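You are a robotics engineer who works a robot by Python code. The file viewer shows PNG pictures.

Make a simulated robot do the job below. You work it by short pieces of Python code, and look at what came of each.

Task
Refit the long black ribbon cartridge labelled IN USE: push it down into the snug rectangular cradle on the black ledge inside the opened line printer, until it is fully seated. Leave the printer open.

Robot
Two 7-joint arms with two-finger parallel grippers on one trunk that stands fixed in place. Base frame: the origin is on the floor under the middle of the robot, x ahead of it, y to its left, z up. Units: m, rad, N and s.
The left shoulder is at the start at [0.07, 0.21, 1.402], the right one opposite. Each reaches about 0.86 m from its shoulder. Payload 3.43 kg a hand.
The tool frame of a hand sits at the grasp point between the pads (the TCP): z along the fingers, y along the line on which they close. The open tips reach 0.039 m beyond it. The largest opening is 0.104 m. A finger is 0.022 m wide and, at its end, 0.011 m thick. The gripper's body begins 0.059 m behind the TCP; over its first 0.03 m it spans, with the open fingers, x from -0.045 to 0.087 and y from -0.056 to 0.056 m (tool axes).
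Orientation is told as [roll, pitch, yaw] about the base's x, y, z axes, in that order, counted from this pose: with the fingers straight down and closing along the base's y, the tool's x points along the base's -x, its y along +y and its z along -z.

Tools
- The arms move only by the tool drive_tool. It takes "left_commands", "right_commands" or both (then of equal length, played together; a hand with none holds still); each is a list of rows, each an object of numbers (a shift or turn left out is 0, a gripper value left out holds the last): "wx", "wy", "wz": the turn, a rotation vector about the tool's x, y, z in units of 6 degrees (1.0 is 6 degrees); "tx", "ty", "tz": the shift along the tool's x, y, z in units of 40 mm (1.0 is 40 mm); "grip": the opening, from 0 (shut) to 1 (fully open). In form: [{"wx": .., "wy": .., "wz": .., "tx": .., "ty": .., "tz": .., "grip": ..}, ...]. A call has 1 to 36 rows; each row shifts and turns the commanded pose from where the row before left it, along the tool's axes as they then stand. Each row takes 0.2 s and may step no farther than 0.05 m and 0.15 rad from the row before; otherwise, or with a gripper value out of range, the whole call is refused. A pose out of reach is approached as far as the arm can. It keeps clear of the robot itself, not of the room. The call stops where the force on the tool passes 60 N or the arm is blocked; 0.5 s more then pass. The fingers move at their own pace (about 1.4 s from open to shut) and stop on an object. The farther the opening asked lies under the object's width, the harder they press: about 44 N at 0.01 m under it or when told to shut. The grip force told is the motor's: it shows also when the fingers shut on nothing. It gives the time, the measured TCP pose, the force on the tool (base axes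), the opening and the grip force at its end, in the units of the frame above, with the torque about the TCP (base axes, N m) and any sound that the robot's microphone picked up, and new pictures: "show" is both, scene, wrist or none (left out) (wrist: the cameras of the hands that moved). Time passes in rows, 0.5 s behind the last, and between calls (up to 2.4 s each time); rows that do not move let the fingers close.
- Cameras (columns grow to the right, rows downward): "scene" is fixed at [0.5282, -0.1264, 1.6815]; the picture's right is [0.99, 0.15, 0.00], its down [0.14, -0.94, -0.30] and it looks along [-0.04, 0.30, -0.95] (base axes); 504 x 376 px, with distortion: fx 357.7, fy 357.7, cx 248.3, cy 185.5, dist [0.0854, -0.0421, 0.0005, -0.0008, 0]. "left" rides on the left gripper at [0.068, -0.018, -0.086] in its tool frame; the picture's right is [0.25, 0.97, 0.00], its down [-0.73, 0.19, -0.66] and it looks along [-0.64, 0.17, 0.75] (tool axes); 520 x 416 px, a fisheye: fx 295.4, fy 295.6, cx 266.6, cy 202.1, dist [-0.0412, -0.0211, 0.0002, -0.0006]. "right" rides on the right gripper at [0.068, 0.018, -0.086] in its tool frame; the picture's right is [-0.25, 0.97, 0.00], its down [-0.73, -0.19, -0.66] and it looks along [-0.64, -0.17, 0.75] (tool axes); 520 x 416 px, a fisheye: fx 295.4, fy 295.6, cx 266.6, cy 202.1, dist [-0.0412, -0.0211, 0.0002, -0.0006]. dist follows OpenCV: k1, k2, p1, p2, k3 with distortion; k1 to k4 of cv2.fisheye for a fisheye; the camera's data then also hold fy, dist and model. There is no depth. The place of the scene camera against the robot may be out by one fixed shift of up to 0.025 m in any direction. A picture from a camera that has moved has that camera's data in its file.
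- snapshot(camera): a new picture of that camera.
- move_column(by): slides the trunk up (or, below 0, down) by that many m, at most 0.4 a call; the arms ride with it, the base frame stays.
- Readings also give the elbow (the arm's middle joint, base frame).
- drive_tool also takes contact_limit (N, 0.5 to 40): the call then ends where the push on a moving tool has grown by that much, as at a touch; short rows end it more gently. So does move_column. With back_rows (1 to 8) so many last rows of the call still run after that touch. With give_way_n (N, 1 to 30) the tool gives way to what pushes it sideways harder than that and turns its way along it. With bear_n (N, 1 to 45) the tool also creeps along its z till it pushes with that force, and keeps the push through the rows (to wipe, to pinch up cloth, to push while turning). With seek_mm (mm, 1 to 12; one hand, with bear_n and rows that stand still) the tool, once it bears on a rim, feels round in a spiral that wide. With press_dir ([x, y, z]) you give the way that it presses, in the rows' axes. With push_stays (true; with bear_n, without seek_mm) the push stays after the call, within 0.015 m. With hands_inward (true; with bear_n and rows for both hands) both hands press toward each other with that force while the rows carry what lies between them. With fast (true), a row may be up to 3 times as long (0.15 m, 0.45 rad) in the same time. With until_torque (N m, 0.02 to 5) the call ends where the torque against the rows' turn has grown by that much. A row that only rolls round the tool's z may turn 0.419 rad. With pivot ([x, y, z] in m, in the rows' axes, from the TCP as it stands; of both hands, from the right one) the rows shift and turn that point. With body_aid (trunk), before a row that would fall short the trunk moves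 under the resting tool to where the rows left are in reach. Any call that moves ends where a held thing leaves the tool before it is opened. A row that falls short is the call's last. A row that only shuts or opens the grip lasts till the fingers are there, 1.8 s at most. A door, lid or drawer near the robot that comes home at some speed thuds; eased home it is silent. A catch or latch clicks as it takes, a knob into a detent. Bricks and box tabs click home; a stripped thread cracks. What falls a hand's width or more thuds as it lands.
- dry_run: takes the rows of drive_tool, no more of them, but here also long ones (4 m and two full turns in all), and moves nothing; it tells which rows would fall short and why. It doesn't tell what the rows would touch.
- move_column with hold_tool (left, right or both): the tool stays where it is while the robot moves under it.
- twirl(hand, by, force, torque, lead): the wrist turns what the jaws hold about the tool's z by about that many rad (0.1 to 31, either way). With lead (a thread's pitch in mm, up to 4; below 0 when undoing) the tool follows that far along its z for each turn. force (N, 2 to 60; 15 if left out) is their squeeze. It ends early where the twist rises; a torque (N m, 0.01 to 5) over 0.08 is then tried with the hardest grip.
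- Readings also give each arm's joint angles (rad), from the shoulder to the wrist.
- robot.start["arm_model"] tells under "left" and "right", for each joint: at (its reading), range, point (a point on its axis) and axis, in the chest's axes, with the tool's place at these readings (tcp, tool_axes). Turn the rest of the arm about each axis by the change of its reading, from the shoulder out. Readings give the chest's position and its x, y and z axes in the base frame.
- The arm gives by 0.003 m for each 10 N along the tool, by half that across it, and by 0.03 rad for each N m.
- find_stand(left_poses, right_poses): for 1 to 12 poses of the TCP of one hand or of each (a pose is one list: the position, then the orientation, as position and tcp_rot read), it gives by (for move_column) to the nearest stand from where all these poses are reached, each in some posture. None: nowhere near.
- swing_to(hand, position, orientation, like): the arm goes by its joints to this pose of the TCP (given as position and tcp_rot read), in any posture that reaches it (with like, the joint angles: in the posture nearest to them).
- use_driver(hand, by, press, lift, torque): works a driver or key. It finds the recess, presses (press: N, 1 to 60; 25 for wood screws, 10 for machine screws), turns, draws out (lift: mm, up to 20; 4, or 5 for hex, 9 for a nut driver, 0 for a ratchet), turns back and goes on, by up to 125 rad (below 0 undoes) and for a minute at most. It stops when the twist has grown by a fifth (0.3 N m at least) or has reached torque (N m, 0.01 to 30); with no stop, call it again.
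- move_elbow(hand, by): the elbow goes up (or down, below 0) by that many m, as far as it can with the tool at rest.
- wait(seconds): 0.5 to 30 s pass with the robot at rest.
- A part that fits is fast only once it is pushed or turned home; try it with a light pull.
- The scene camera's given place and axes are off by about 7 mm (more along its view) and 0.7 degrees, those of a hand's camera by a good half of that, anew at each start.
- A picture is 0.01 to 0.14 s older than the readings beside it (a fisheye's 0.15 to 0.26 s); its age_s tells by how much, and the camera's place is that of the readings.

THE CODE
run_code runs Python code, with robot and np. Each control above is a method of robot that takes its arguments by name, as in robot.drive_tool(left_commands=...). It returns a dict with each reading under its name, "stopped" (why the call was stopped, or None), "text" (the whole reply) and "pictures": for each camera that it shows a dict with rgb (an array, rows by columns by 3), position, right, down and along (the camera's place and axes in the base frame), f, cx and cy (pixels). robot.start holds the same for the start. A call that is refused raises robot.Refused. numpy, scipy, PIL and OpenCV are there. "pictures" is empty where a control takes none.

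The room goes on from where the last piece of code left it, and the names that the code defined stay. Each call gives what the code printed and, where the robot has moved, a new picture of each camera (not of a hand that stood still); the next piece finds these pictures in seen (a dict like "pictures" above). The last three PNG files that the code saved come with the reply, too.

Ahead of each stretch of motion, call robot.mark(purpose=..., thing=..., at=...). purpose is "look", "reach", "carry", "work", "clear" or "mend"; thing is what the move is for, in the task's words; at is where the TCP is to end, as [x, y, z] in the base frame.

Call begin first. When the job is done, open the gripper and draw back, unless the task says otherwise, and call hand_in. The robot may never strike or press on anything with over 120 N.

Request:
begin()

```text
The code runs in /workdir/runs/start0.
time: 0.0
left_position: [0.3633, 0.3239, 1.0315]
left_tcp_rot: [0.0, 0.001, 0.001]
left_contact_force: [0.2, 0.1, -0.1]
left_torque: [0.0, -0.03, 0.0]
left_grip_width: 0.1039
left_finger_force: 0.0
left_joint angles: [1.257, 1.108, -1.559, 2.166, -1.422, -0.267, 2.608]
left_elbow: [0.246, 0.5159, 1.3465]
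right_position: [0.4083, -0.3954, 0.9506]
right_tcp_rot: [0.0, 0.002, 0.001]
right_contact_force: [0.4, 0.6, 0.0]
right_torque: [0.01, 0.0, 0.01]
right_grip_width: 0.1041
right_finger_force: 0.2
right_joint angles: [0.801, 1.075, -1.114, 1.676, -1.358, -0.361, 2.047]
right_elbow: [0.2163, -0.5085, 1.2753]
trunk travel left (down, up): [-0.896, 0.044]
chest position: [0.0041, -0.0001, 1.4018]
chest axes: [[1.0, 0.0004, -0.0031], [-0.0004, 1.0, 0.0002], [0.0031, -0.0002, 1.0]]
at 0 s; pictures: scene, right, left
```

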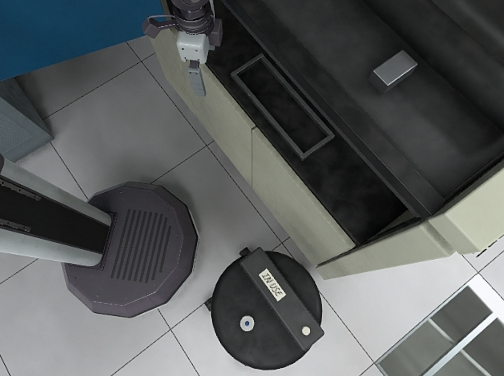

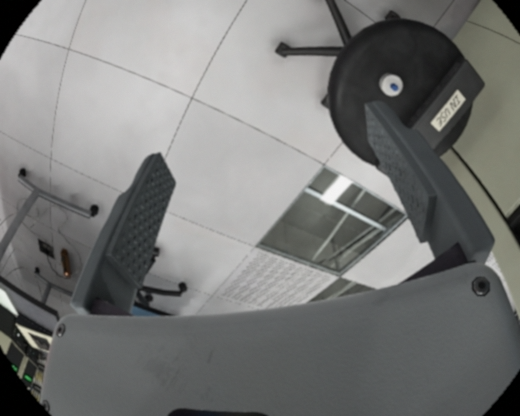

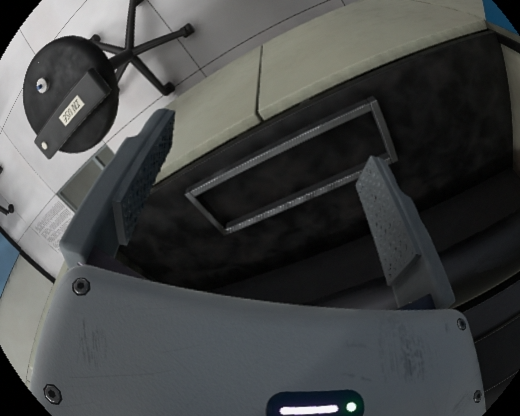

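```python
from PIL import Image
import cv2, json
st=robot.start
print(st.keys())
for k,p in st['pictures'].items():
    print(k,{a:b for a,b in p.items() if a!='rgb'})
print(st['arm_model'])
def up(rgb,name,box=None,s=3,gam=1.0):
    im=rgb if box is None else rgb[box[1]:box[3],box[0]:box[2]]
    im=(255*(im/255.)**gam).astype(np.uint8)
    im=cv2.resize(im,None,fx=s,fy=s,interpolation=cv2.INTER_CUBIC)
    Image.fromarray(im).save(name)
up(st['pictures']['scene']['rgb'],'s.png',gam=0.7)
up(st['pictures']['left']['rgb'],'l.png',gam=0.7)
up(st['pictures']['right']['rgb'],'r.png',gam=0.7)
```

```text
dict_keys(['stopped', 'text', 'time', 'left_position', 'left_tcp_rot', 'left_contact_force', 'left_torque', 'left_grip_width', 'left_finger_force', 'left_joint angles', 'left_elbow', 'right_position', 'right_tcp_rot', 'right_contact_force', 'right_torque', 'right_grip_width', 'right_finger_force', 'right_joint angles', 'right_elbow', 'trunk travel left (down, up)', 'chest position', 'chest axes', 'pictures', 'arm_model'])
scene {'position': array([ 0.5282, -0.1264,  1.6815]), 'right': array([0.9892, 0.1465, 0.    ]), 'down': array([ 0.1396, -0.9431, -0.3018]), 'along': array([-0.0442,  0.2986, -0.9534]), 'f': 357.7, 'cx': 248.3, 'cy': 185.5, 'fy': 357.7, 'dist': array([ 0.0854, -0.0421,  0.0005, -0.0008,  0.    ]), 'model': 'radial', 'age_s': 0.037}
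right {'position': array([ 0.3406, -0.3776,  1.0374]), 'right': array([ 2.532e-01,  9.675e-01, -5.000e-04]), 'down': array([ 0.731 , -0.1909,  0.6551]), 'along': array([ 0.6336, -0.1662, -0.7556]), 'f': 295.4, 'cx': 266.6, 'cy': 202.1, 'fy': 295.6, 'dist': array([-0.0412, -0.0211,  0.0002, -0.0006]), 'model': 'fisheye', 'age_s': 0.215}
left {'position': array([0.2948, 0.306 , 1.116 ]), 'right': array([-2.560e-01,  9.666e-01,  7.000e-04]), 'down': array([0.7298, 0.1928, 0.656 ]), 'along': array([ 0.6341,  0.1684, -0.7548]), 'f': 295.4, 'cx': 266.6, 'cy': 202.1, 'fy': 295.6, 'dist': array([-0.0412, -0.0211,  0.0002, -0.0006]), 'model': 'fisheye', 'age_s': 0.201}
{'left': {'at': [1.25716, 1.10846, -1.55875, 2.16578, -1.42209, -0.26704, 2.60822], 'range': [[-1.15192, 2.96706], [-0.40143, 2.56563], [-2.56563, 2.56563], [0.03491, 2.51327], [-1.46608, 1.46608], [-2.00713, 2.00713], [-3.00197, 3.00197]], 'point': [[0.0656, 0.1391, 0.0004], [0.0656, 0.2098, 0.0004], [0.1108, 0.3051, -0.0141], [0.2423, 0.5141, -0.056], [0.3726, 0.3346, -0.0952], [0.3558, 0.3245, -0.1683], [0.356, 0.3245, -0.2233]], 'axis': [[0.0, -1.0, 0.0002], [0.3054, 0.0002, 0.9522], [-0.4247, -0.895, 0.1364], [-0.2952, -0.0055, -0.9554], [-0.8314, -0.4913, 0.2597], [-0.5093, 0.8606, -0.0027], [-0.0051, 0.0001, 1.0]], 'slides': [False, False, False, False, False, False, False], 'tcp': [0.3568, 0.3244, -0.3678], 'tool_axes': [[-1.0, -0.001, -0.0051], [-0.001, 1.0, -0.0001], [0.0051, -0.0001, -1.0]]}, 'right': {'at': [0.80023, 1.07547, -1.113, 1.67499, -1.35699, -0.36216, 2.04797], 'range': [[-1.15192, 2.96706], [-0.40143, 2.56563], [-2.56563, 2.56563], [0.03491, 2.51327], [-1.46608, 1.46608], [-2.00713, 2.00713], [-3.00197, 3.00197]], 'point': [[0.0656, -0.1386, 0.0005], [0.0656, -0.2093, 0.0005], [0.102, -0.303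, -0.0347], [0.2136, -0.5088, -0.1236], [0.4129, -0.419, -0.1776], [0.4009, -0.3951, -0.2485], [0.4012, -0.3951, -0.3035]], 'axis': [[0.0, -1.0, 0.0002], [-0.6943, -0.0001, -0.7197], [0.3421, -0.8799, -0.3298], [0.3429, -0.2099, 0.9156], [0.4312, -0.8308, -0.3519], [0.8883, 0.4592, 0.0043], [0.005, -0.0002, -1.0]], 'slides': [False, False, False, False, False, False, False], 'tcp': [0.4019, -0.3952, -0.448], 'tool_axes': [[-1.0, 0.0002, -0.005], [0.0002, 1.0, -0.0002], [0.005, -0.0002, -1.0]]}}
at 0 s; pictures: s.png, l.png, r.png
```

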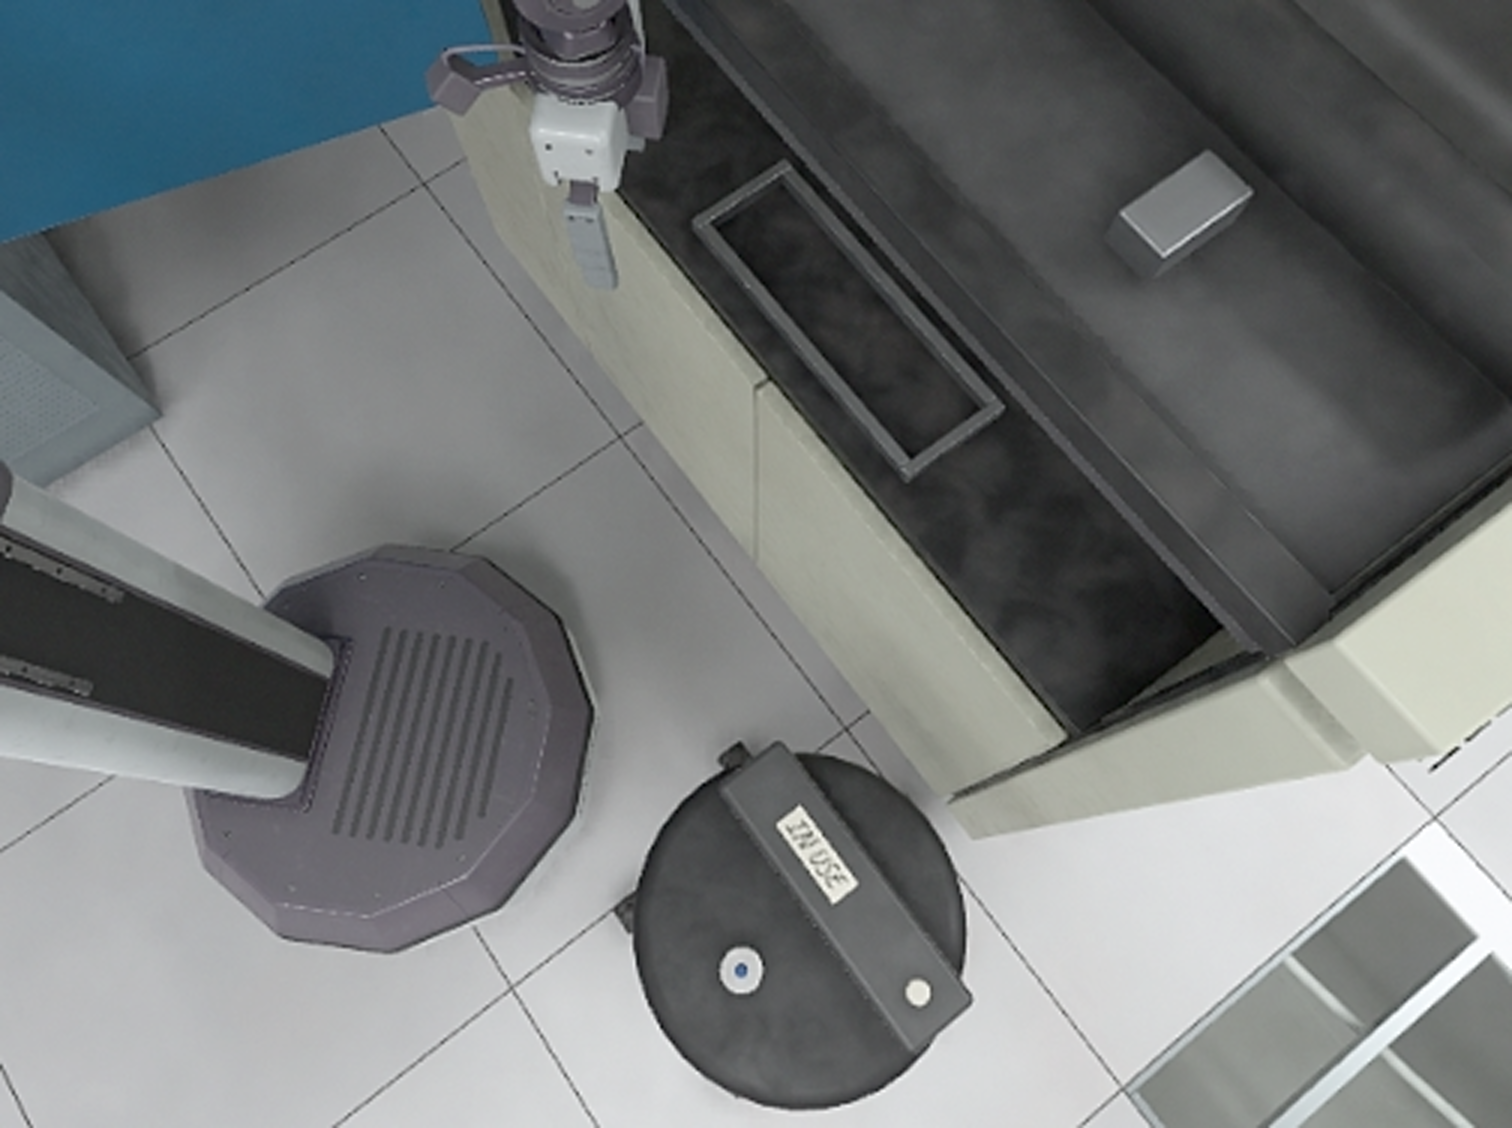

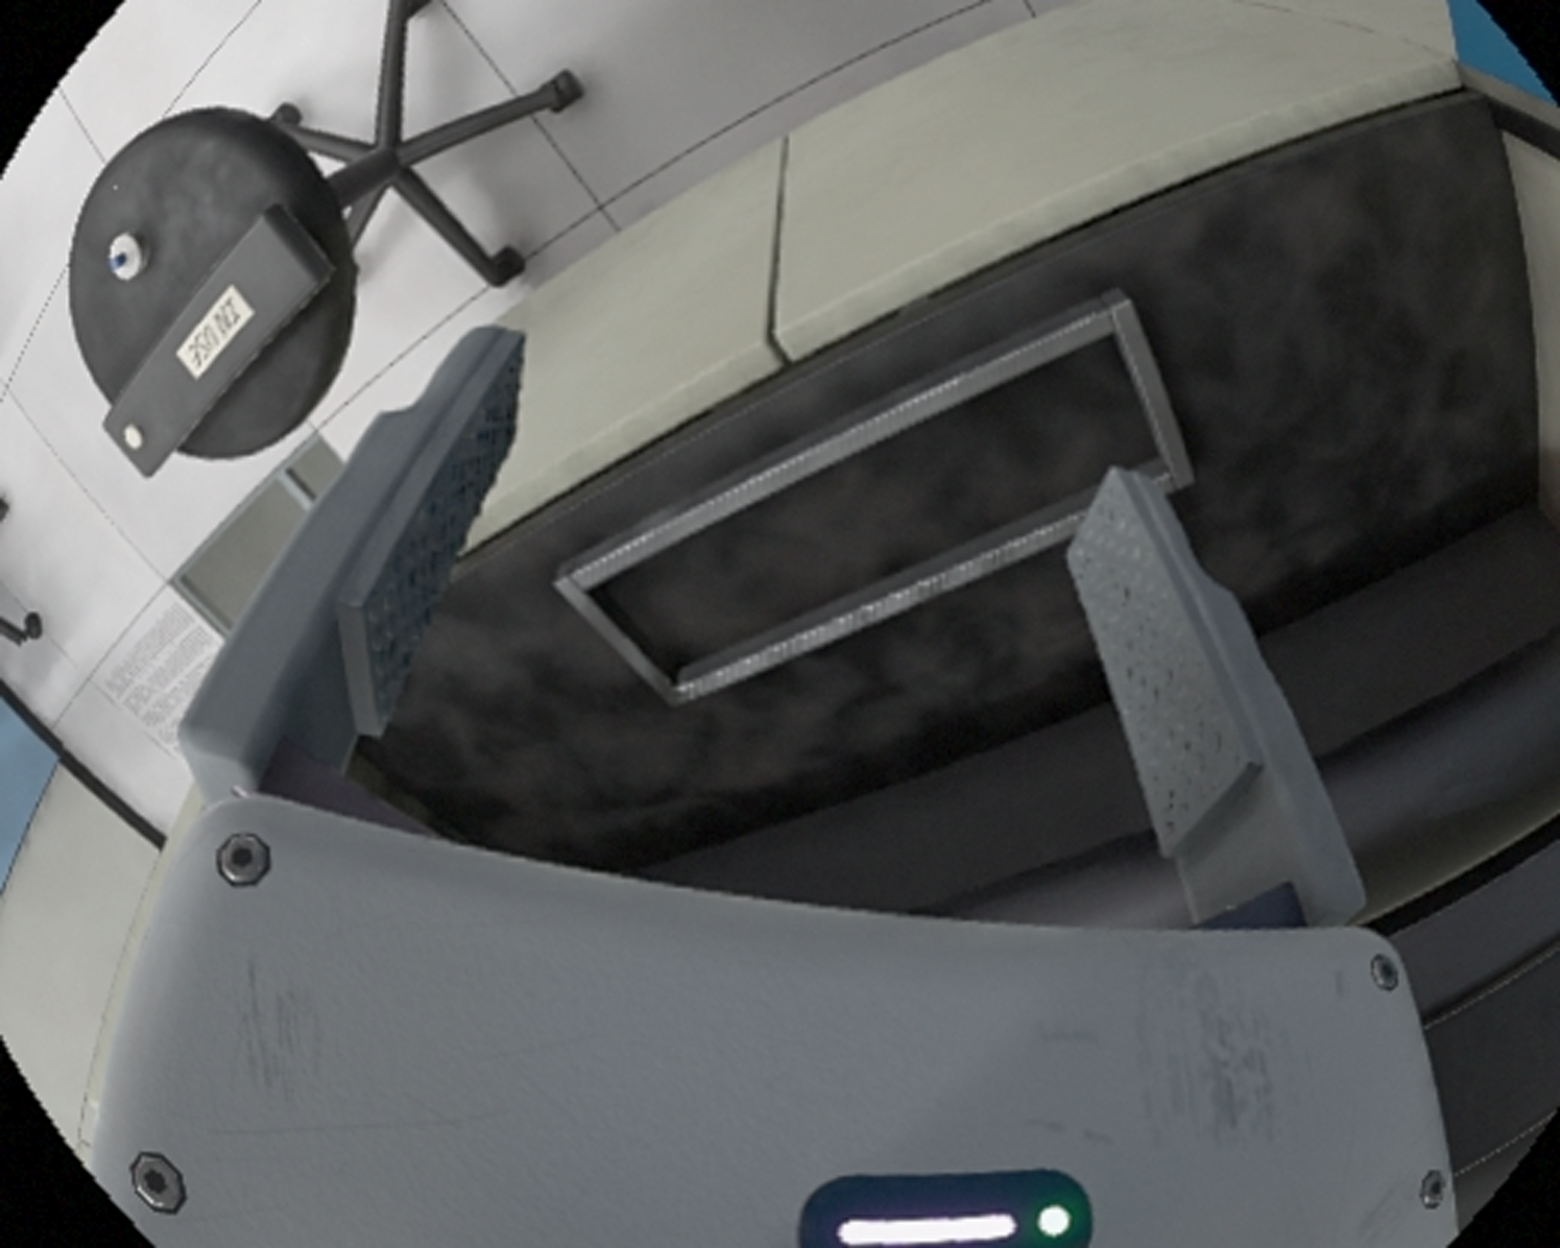

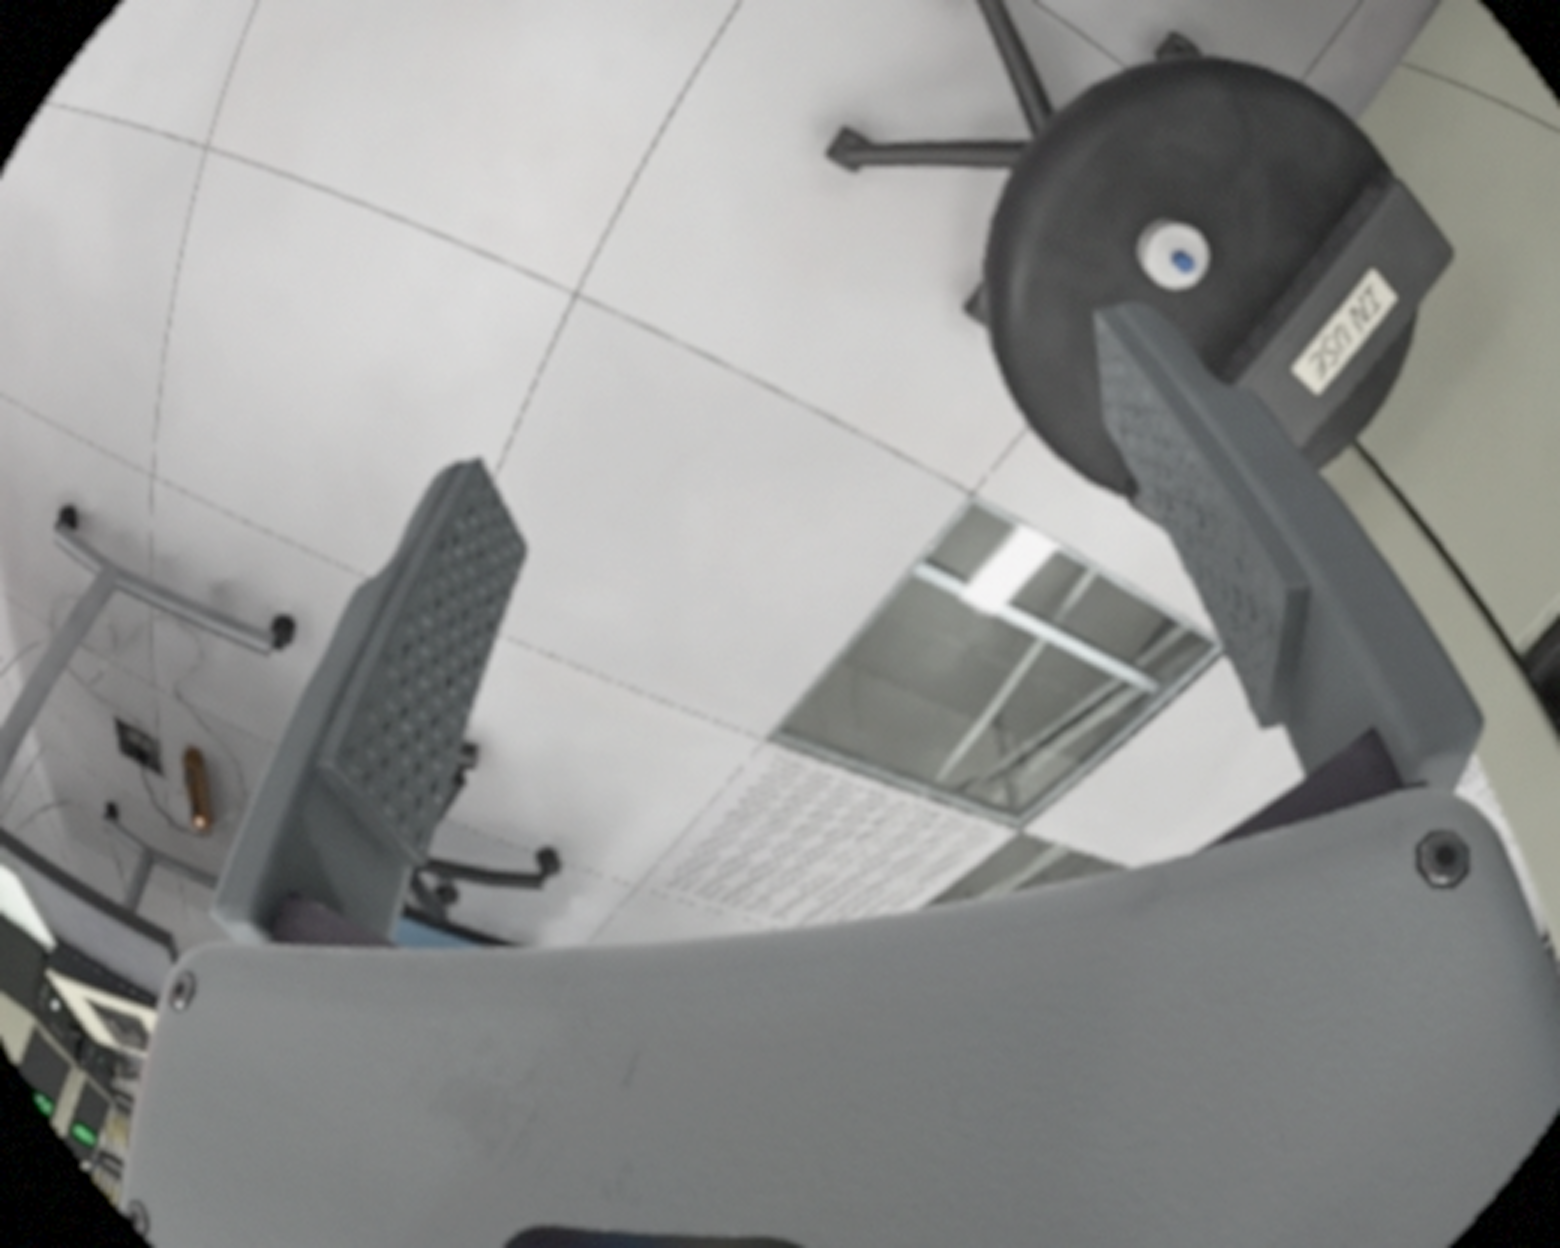

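```python
from scipy.spatial.transform import Rotation as Rot
from scipy.optimize import least_squares
def Kof(p): return np.array([[p['f'],0,p['cx']],[0,p.get('fy',p['f']),p['cy']],[0,0,1.]])
def Rof(p):
    M=np.array([p['right'],p['down'],p['along']]).T
    u,s,vt=np.linalg.svd(M); return u@vt
def ray(p,uv):
    pt=np.array([[uv]],float)
    if p['model']=='fisheye': n=cv2.fisheye.undistortPoints(pt,Kof(p),np.array(p['dist'],float))[0,0]
    else: n=cv2.undistortPoints(pt,Kof(p),np.array(p['dist'],float))[0,0]
    d=Rof(p)@np.array([n[0],n[1],1]); return np.array(p['position']),d/np.linalg.norm(d)
def proj(p,X):
    X=np.atleast_2d(np.array(X,float)); c=(X-np.array(p['position']))@Rof(p)
    if p['model']=='fisheye':
        r=np.hypot(c[:,0],c[:,1])+1e-12; th=np.arctan2(r,c[:,2]); k=p['dist']
        td=th*(1+k[0]*th**2+k[1]*th**4+k[2]*th**6+k[3]*th**8)
        return np.c_[p['cx']+p['f']*td*c[:,0]/r,p['cy']+p['fy']*td*c[:,1]/r]
    return cv2.projectPoints(c,np.zeros(3),np.zeros(3),Kof(p),np.array(p['dist'],float))[0][:,0]
def tri(obs):
    A=np.zeros((3,3));b=np.zeros(3);rs=[]
    for p,uv in obs:
        o,d=ray(p,uv);M=np.eye(3)-np.outer(d,d);A+=M;b+=M@o;rs.append((o,M))
    X=np.linalg.solve(A,b); return X,[round(float(np.linalg.norm(M@(X-o))),4) for o,M in rs]
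def onz(p,uv,z):
    o,d=ray(p,uv); return o+d*(z-o[2])/d[2]
def u3(u,v,s=3,o=(0,0)): return ((u+.5)/s-.5+o[0],(v+.5)/s-.5+o[1])
np.set_printoptions(precision=4,suppress=True)
S0,L0,R0=[st['pictures'][k] for k in('scene','left','right')]
pts={'cr_a':[(S0,(694,220)),(L0,(1128,298))],'cr_b':[(S0,(785,160)),(L0,(1193,482))],'cr_c':[(S0,(1005,405)),(L0,(678,703))],'cr_d':[(S0,(908,474)),(L0,(555,581))],
'knob':[(S0,(918,992)),(L0,(132,437))],
'blue':[(S0,(741,970)),(L0,(118,260)),(R0,(1184,262))],
'lab1':[(S0,(800,806)),(L0,(252,309)),(R0,(1397,297))],
'lab2':[(S0,(777,824)),(L0,(231,285)),(R0,(1375,269))],
'lab3':[(S0,(836,903)),(L0,(177,354)),(R0,(1291,369))],
'lab4':[(S0,(859,884)),(L0,(197,378)),(R0,(1316,395))],
'c1':[(S0,(779,742)),(L0,(322,284)),(R0,(1455,253))],
'c2':[(S0,(720,787)),(L0,(265,213)),(R0,(1402,185))],
'c3':[(S0,(914,1050)),(L0,(103,425))],
'c4':[(S0,(973,998)),(L0,(148,478))],
}
for k,o in pts.items():
    print(k,*tri([(p,u3(*uv)) for p,uv in o]))
up(S0['rgb'],'s.png',(200,235,340,376),s=8,gam=0.6)
up(S0['rgb'],'s2.png',(215,40,355,180),s=8,gam=0.6)
up(L0['rgb'],'l.png',(170,80,420,250),s=6,gam=0.6)
```

```text
cr_a [0.3826 0.4815 0.7747] [0.0094, 0.0094]
cr_b [0.4627 0.5684 0.7633] [0.0104, 0.0104]
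cr_c [0.7014 0.3416 0.7522] [0.0083, 0.0083]
cr_d [0.6175 0.2584 0.7579] [0.0071, 0.0071]
knob [ 0.6975 -0.1829  0.5901] [0.0018, 0.0018]
blue [ 0.5337 -0.1941  0.5703] [0.0051, 0.0029, 0.004]
lab1 [ 0.5678 -0.0362  0.5789] [0.0054, 0.0033, 0.0032]
lab2 [ 0.5476 -0.0565  0.5791] [0.005, 0.0032, 0.0037]
lab3 [ 0.6148 -0.1216  0.5757] [0.0056, 0.0033, 0.004]
lab4 [ 0.6355 -0.1008  0.5763] [0.0055, 0.0028, 0.0037]
c1 [0.5407 0.0247 0.5734] [0.0048, 0.0038, 0.004]
c2 [ 0.4888 -0.0284  0.5749] [0.0049, 0.0027, 0.0035]
c3 [ 0.6995 -0.2332  0.5781] [0.0025, 0.0025]
c4 [ 0.7502 -0.1812  0.578 ] [0.0026, 0.0026]
at 0 s; pictures: s.png, s2.png, l.png
```

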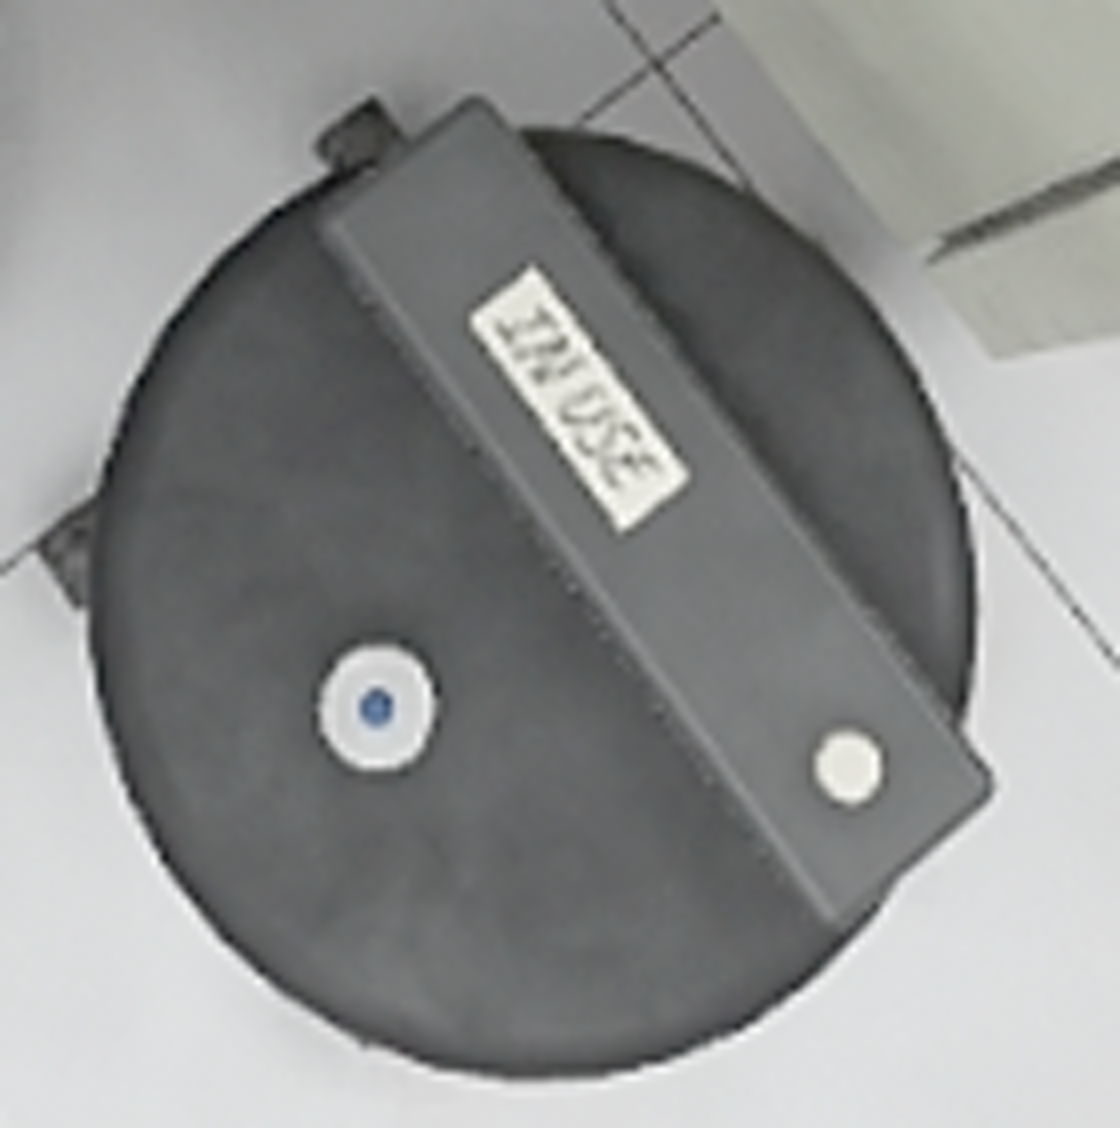

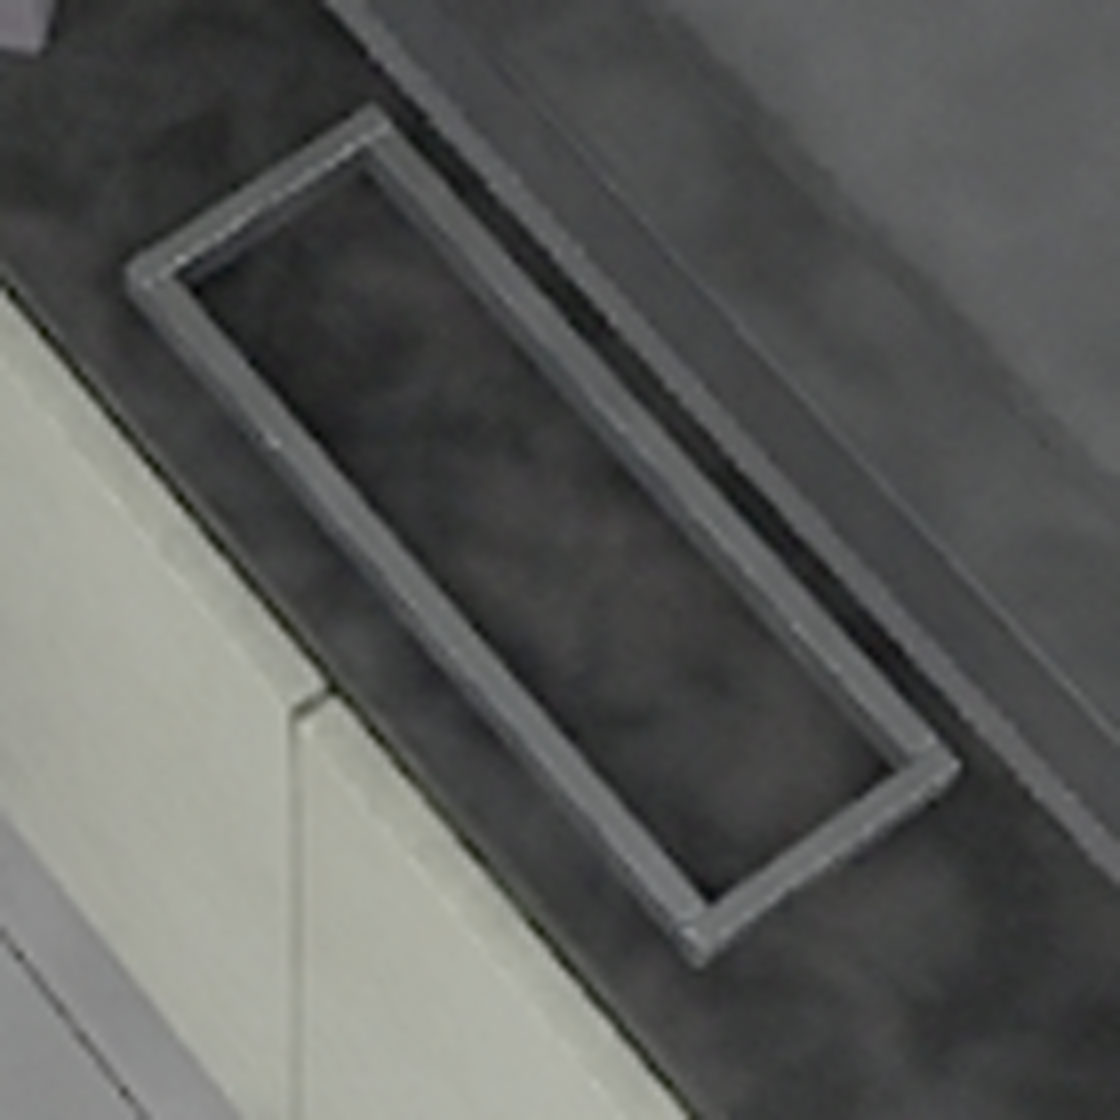

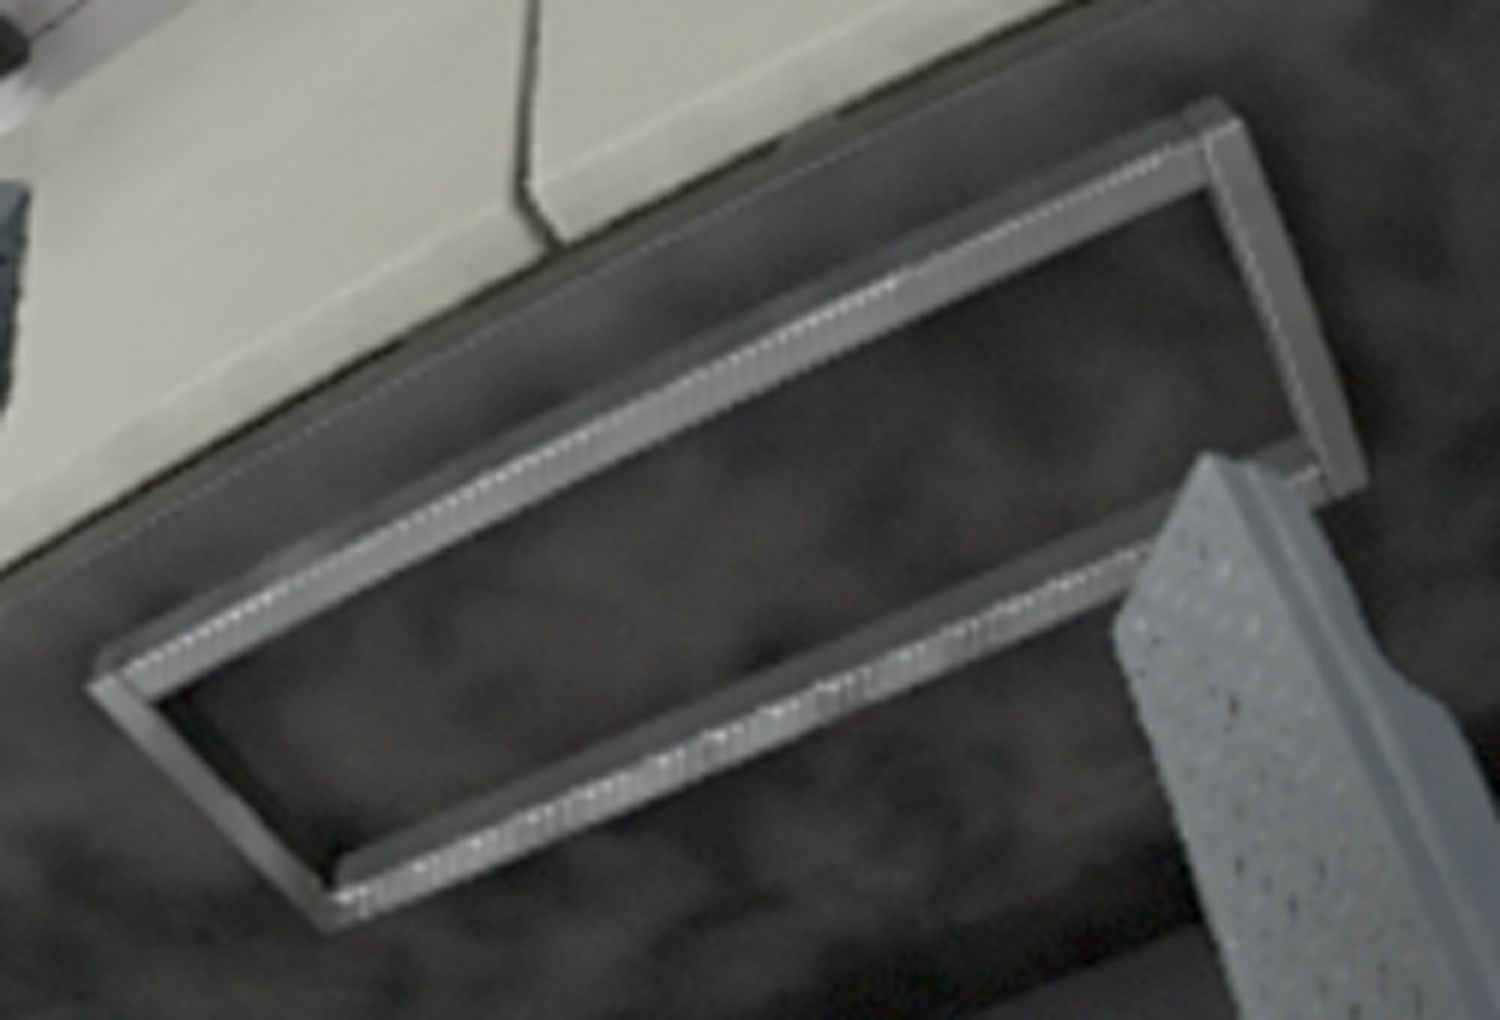

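```python
def avg(cam,n=6):
    ps=[robot.snapshot(camera=cam) for _ in range(n)]
    ps=[q['pictures'][cam] if 'pictures' in q else q for q in ps]
    p=dict(ps[-1]); p['rgb']=np.mean([q['rgb'].astype(float) for q in ps],0); return p
S0=avg('scene');L0=avg('left');R0=avg('right')
print({k:v for k,v in L0.items() if k!='rgb'})
up(L0['rgb'],'l.png',(260,0,520,416),s=4,gam=0.45)
up(S0['rgb'],'s.png',(280,120,504,300),s=6,gam=0.5)
up(S0['rgb'],'s2.png',(120,0,300,130),s=8,gam=0.5)
```

```text
{'position': array([0.2948, 0.306 , 1.116 ]), 'right': array([-0.256 ,  0.9666,  0.0007]), 'down': array([0.7298, 0.1928, 0.656 ]), 'along': array([ 0.6341,  0.1684, -0.7548]), 'f': 295.4, 'cx': 266.6, 'cy': 202.1, 'fy': 295.6, 'dist': array([-0.0412, -0.0211,  0.0002, -0.0006]), 'model': 'fisheye', 'age_s': 0.201}
at 0 s; pictures: l.png, s.png, s2.png
```

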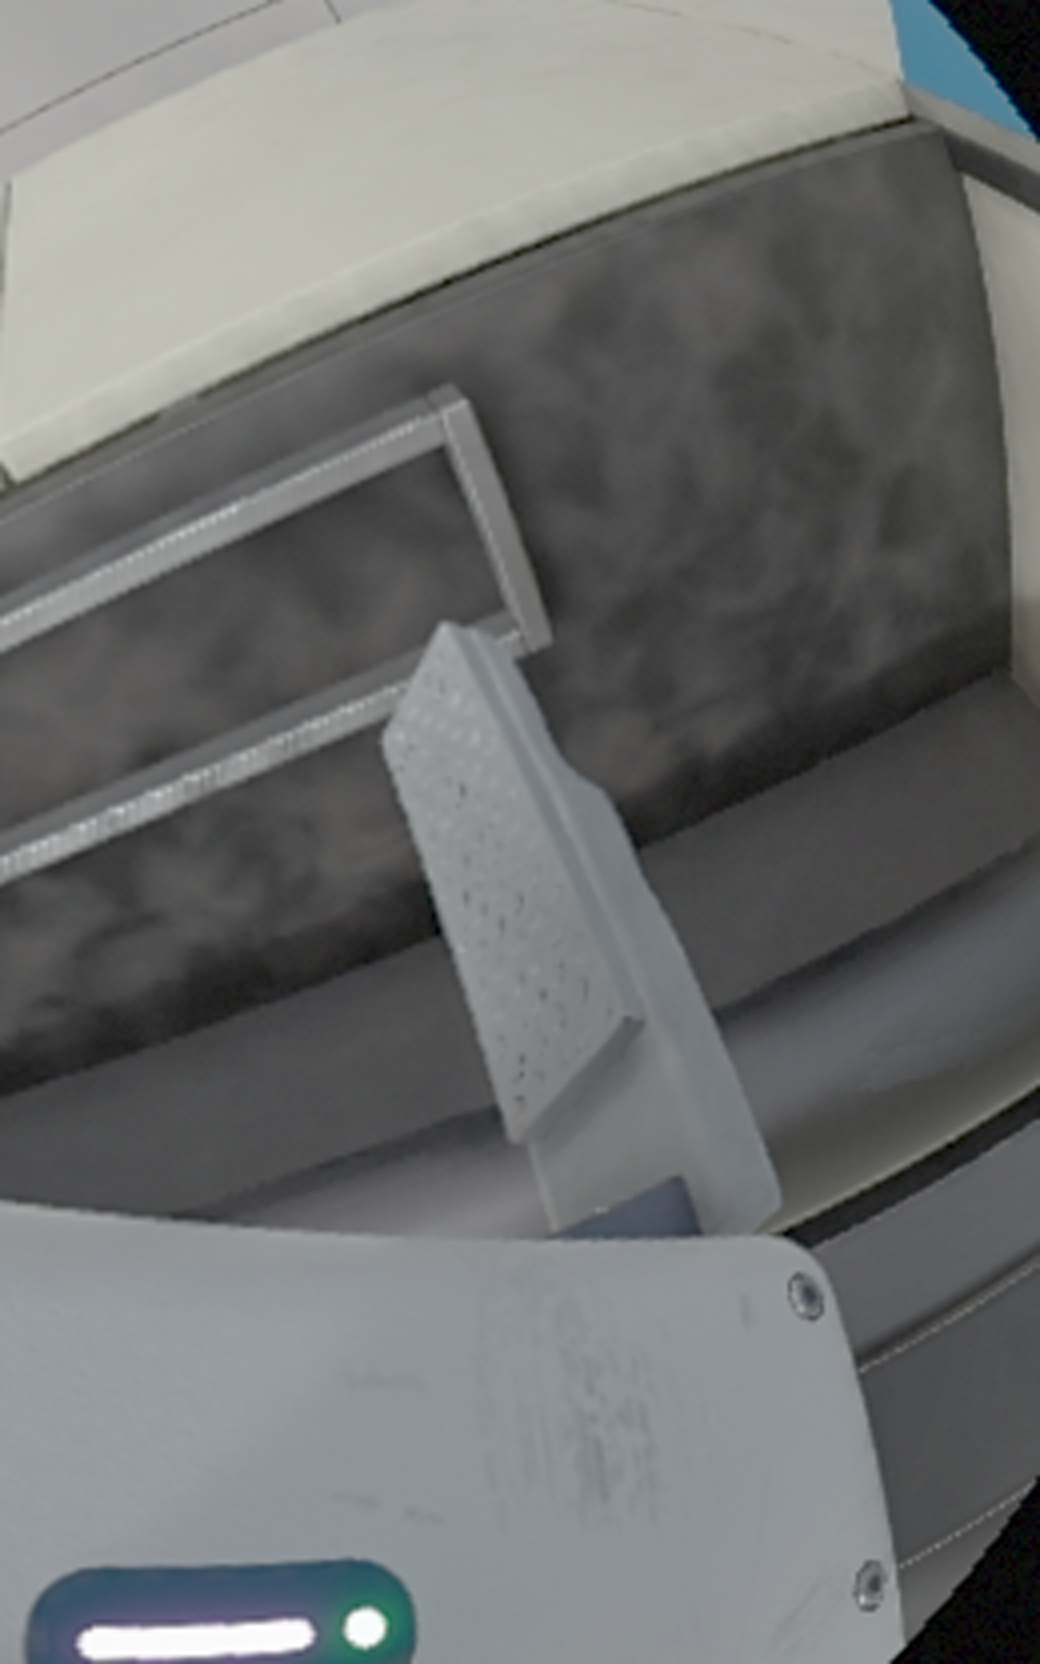

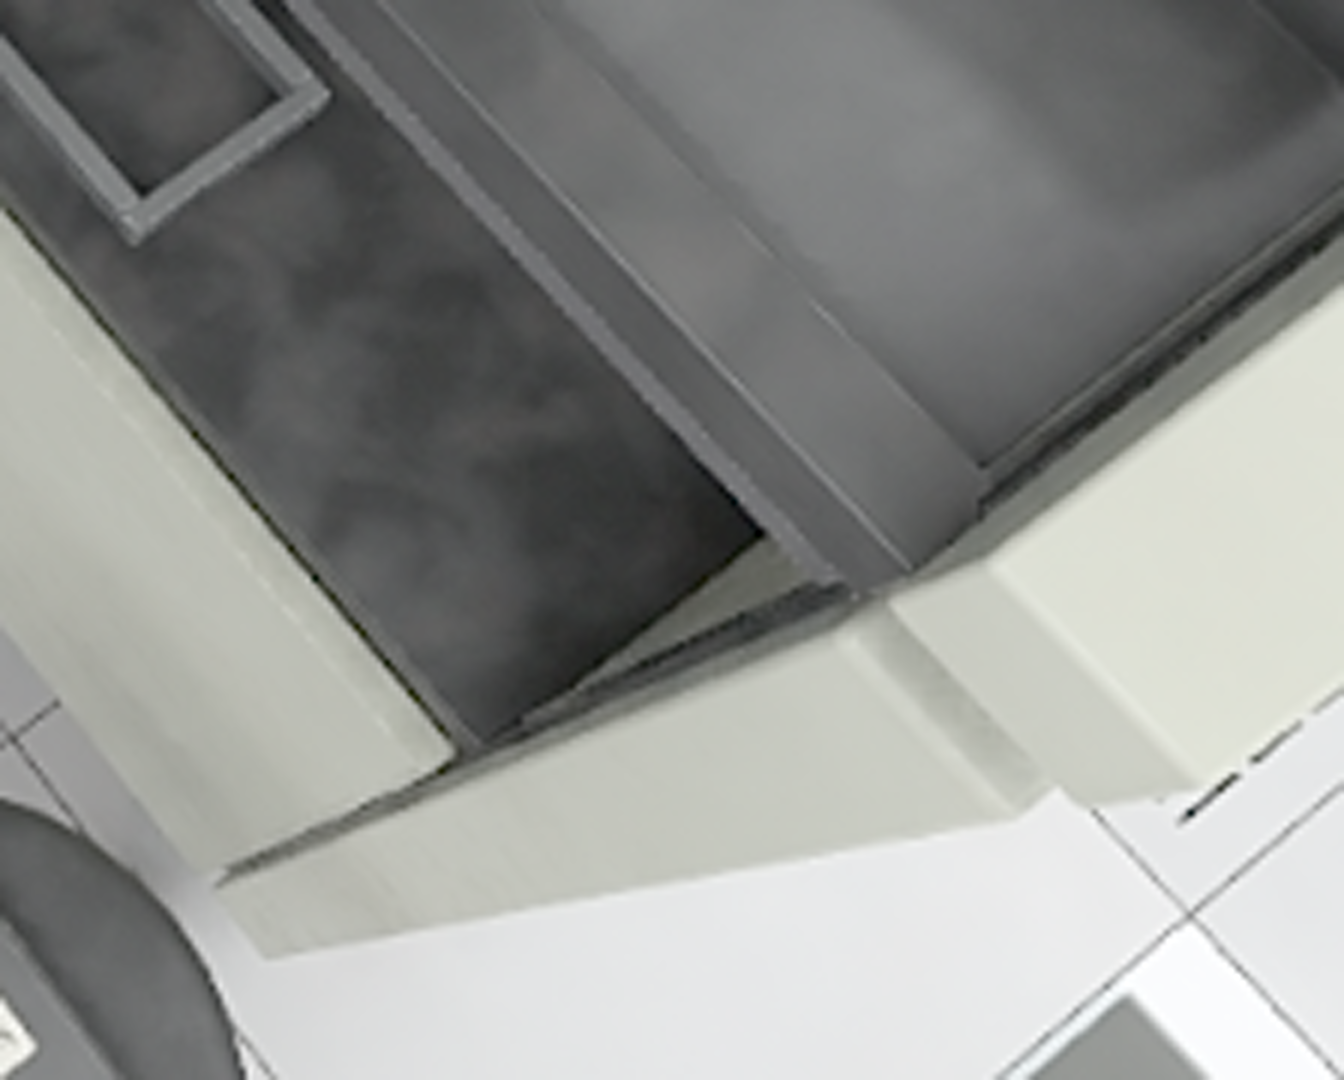

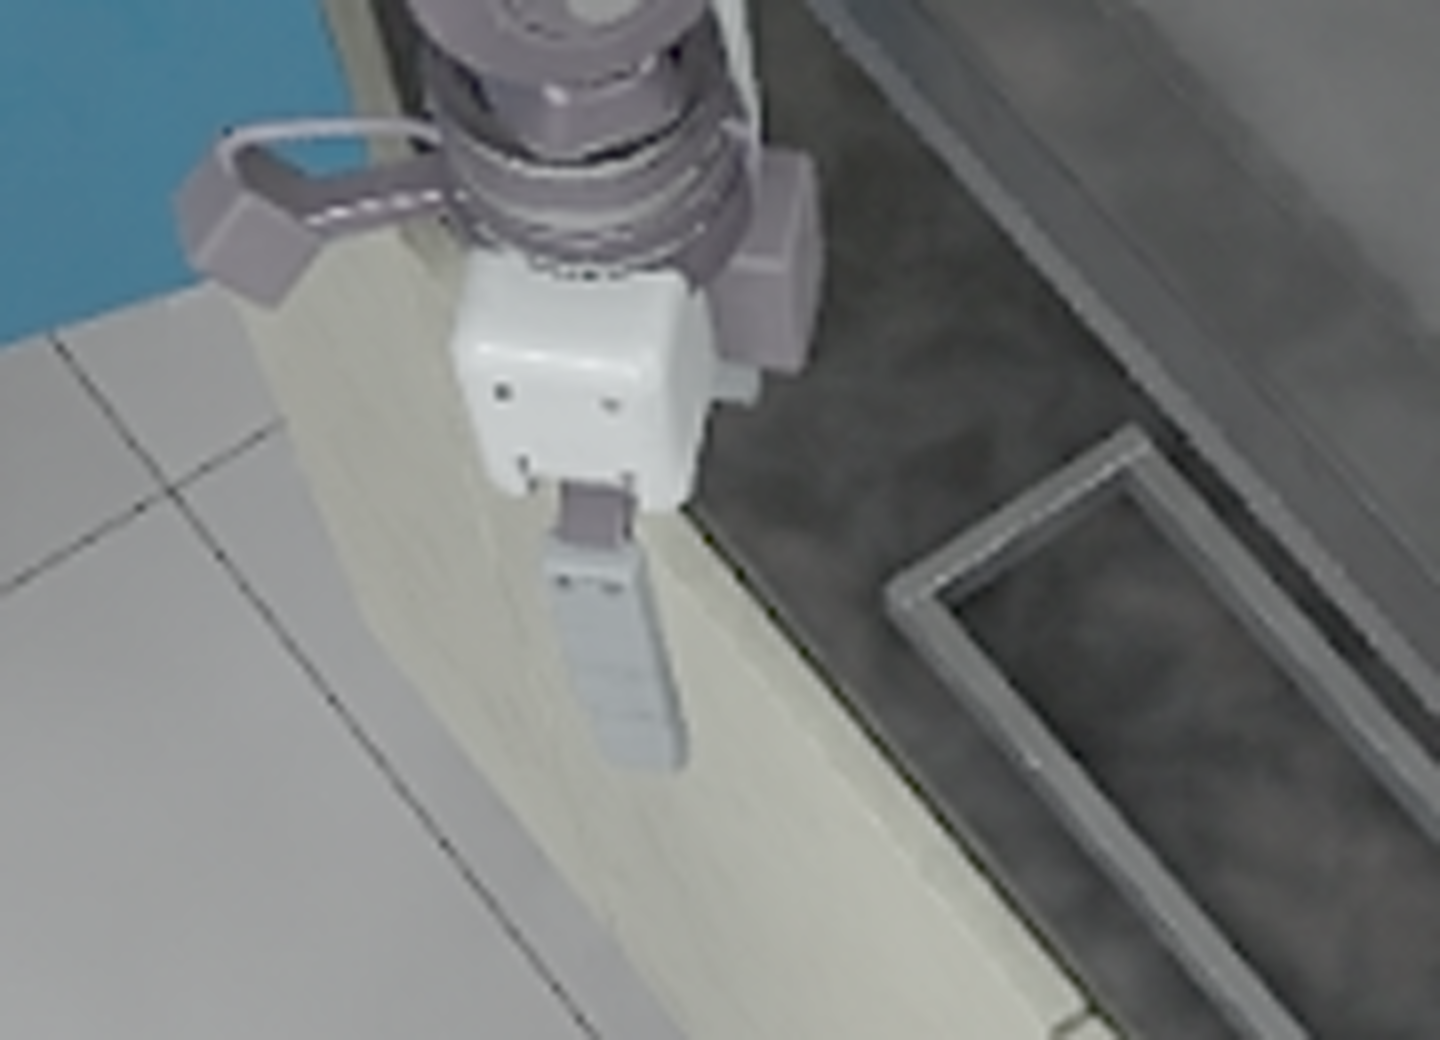

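```python
for nm,p,l in [('S',S0,[(849,729),(513,987),(1122,1090),(1435,818),(622,435),(424,184),(263,595)]),('L',L0,[(600,208),(1025,0),(55,722),(168,582)]),('R',R0,[(577,293),(972,494),(1226,650),(206,147),(770,738),(1020,828)])]:
    for uv in l: print(nm,uv,onz(p,u3(*uv),0))
up(L0['rgb'],'l.png',(0,20,230,260),s=6,gam=0.8)
up(R0['rgb'],'r.png',(300,10,520,240),s=6,gam=0.7)
```

```text
S (849, 729) [0.6505 0.1462 0.    ]
S (513, 987) [ 0.214  -0.2896  0.    ]
S (1122, 1090) [ 1.0818 -0.2913  0.    ]
S (1435, 818) [1.5235 0.1489 0.    ]
S (622, 435) [0.2097 0.5856 0.    ]
S (424, 184) [-0.2315  1.0182  0.    ]
S (263, 595) [-0.3048  0.2249  0.    ]
L (600, 208) [ 0.6386  0.1296 -0.    ]
L (1025, 0) [0.2191 0.5683 0.    ]
L (55, 722) [ 2.2128 -1.4281  0.    ]
L (168, 582) [ 1.4968 -0.715   0.    ]
R (577, 293) [ 0.6346 -0.7456  0.    ]
R (972, 494) [ 1.0661 -0.3166  0.    ]
R (1226, 650) [1.4999 0.103  0.    ]
R (206, 147) [ 0.2039 -1.1796  0.    ]
R (770, 738) [ 1.4967 -0.7378  0.    ]
R (1020, 828) [ 1.9204 -0.3154  0.    ]
at 0 s; pictures: l.png, r.png
```

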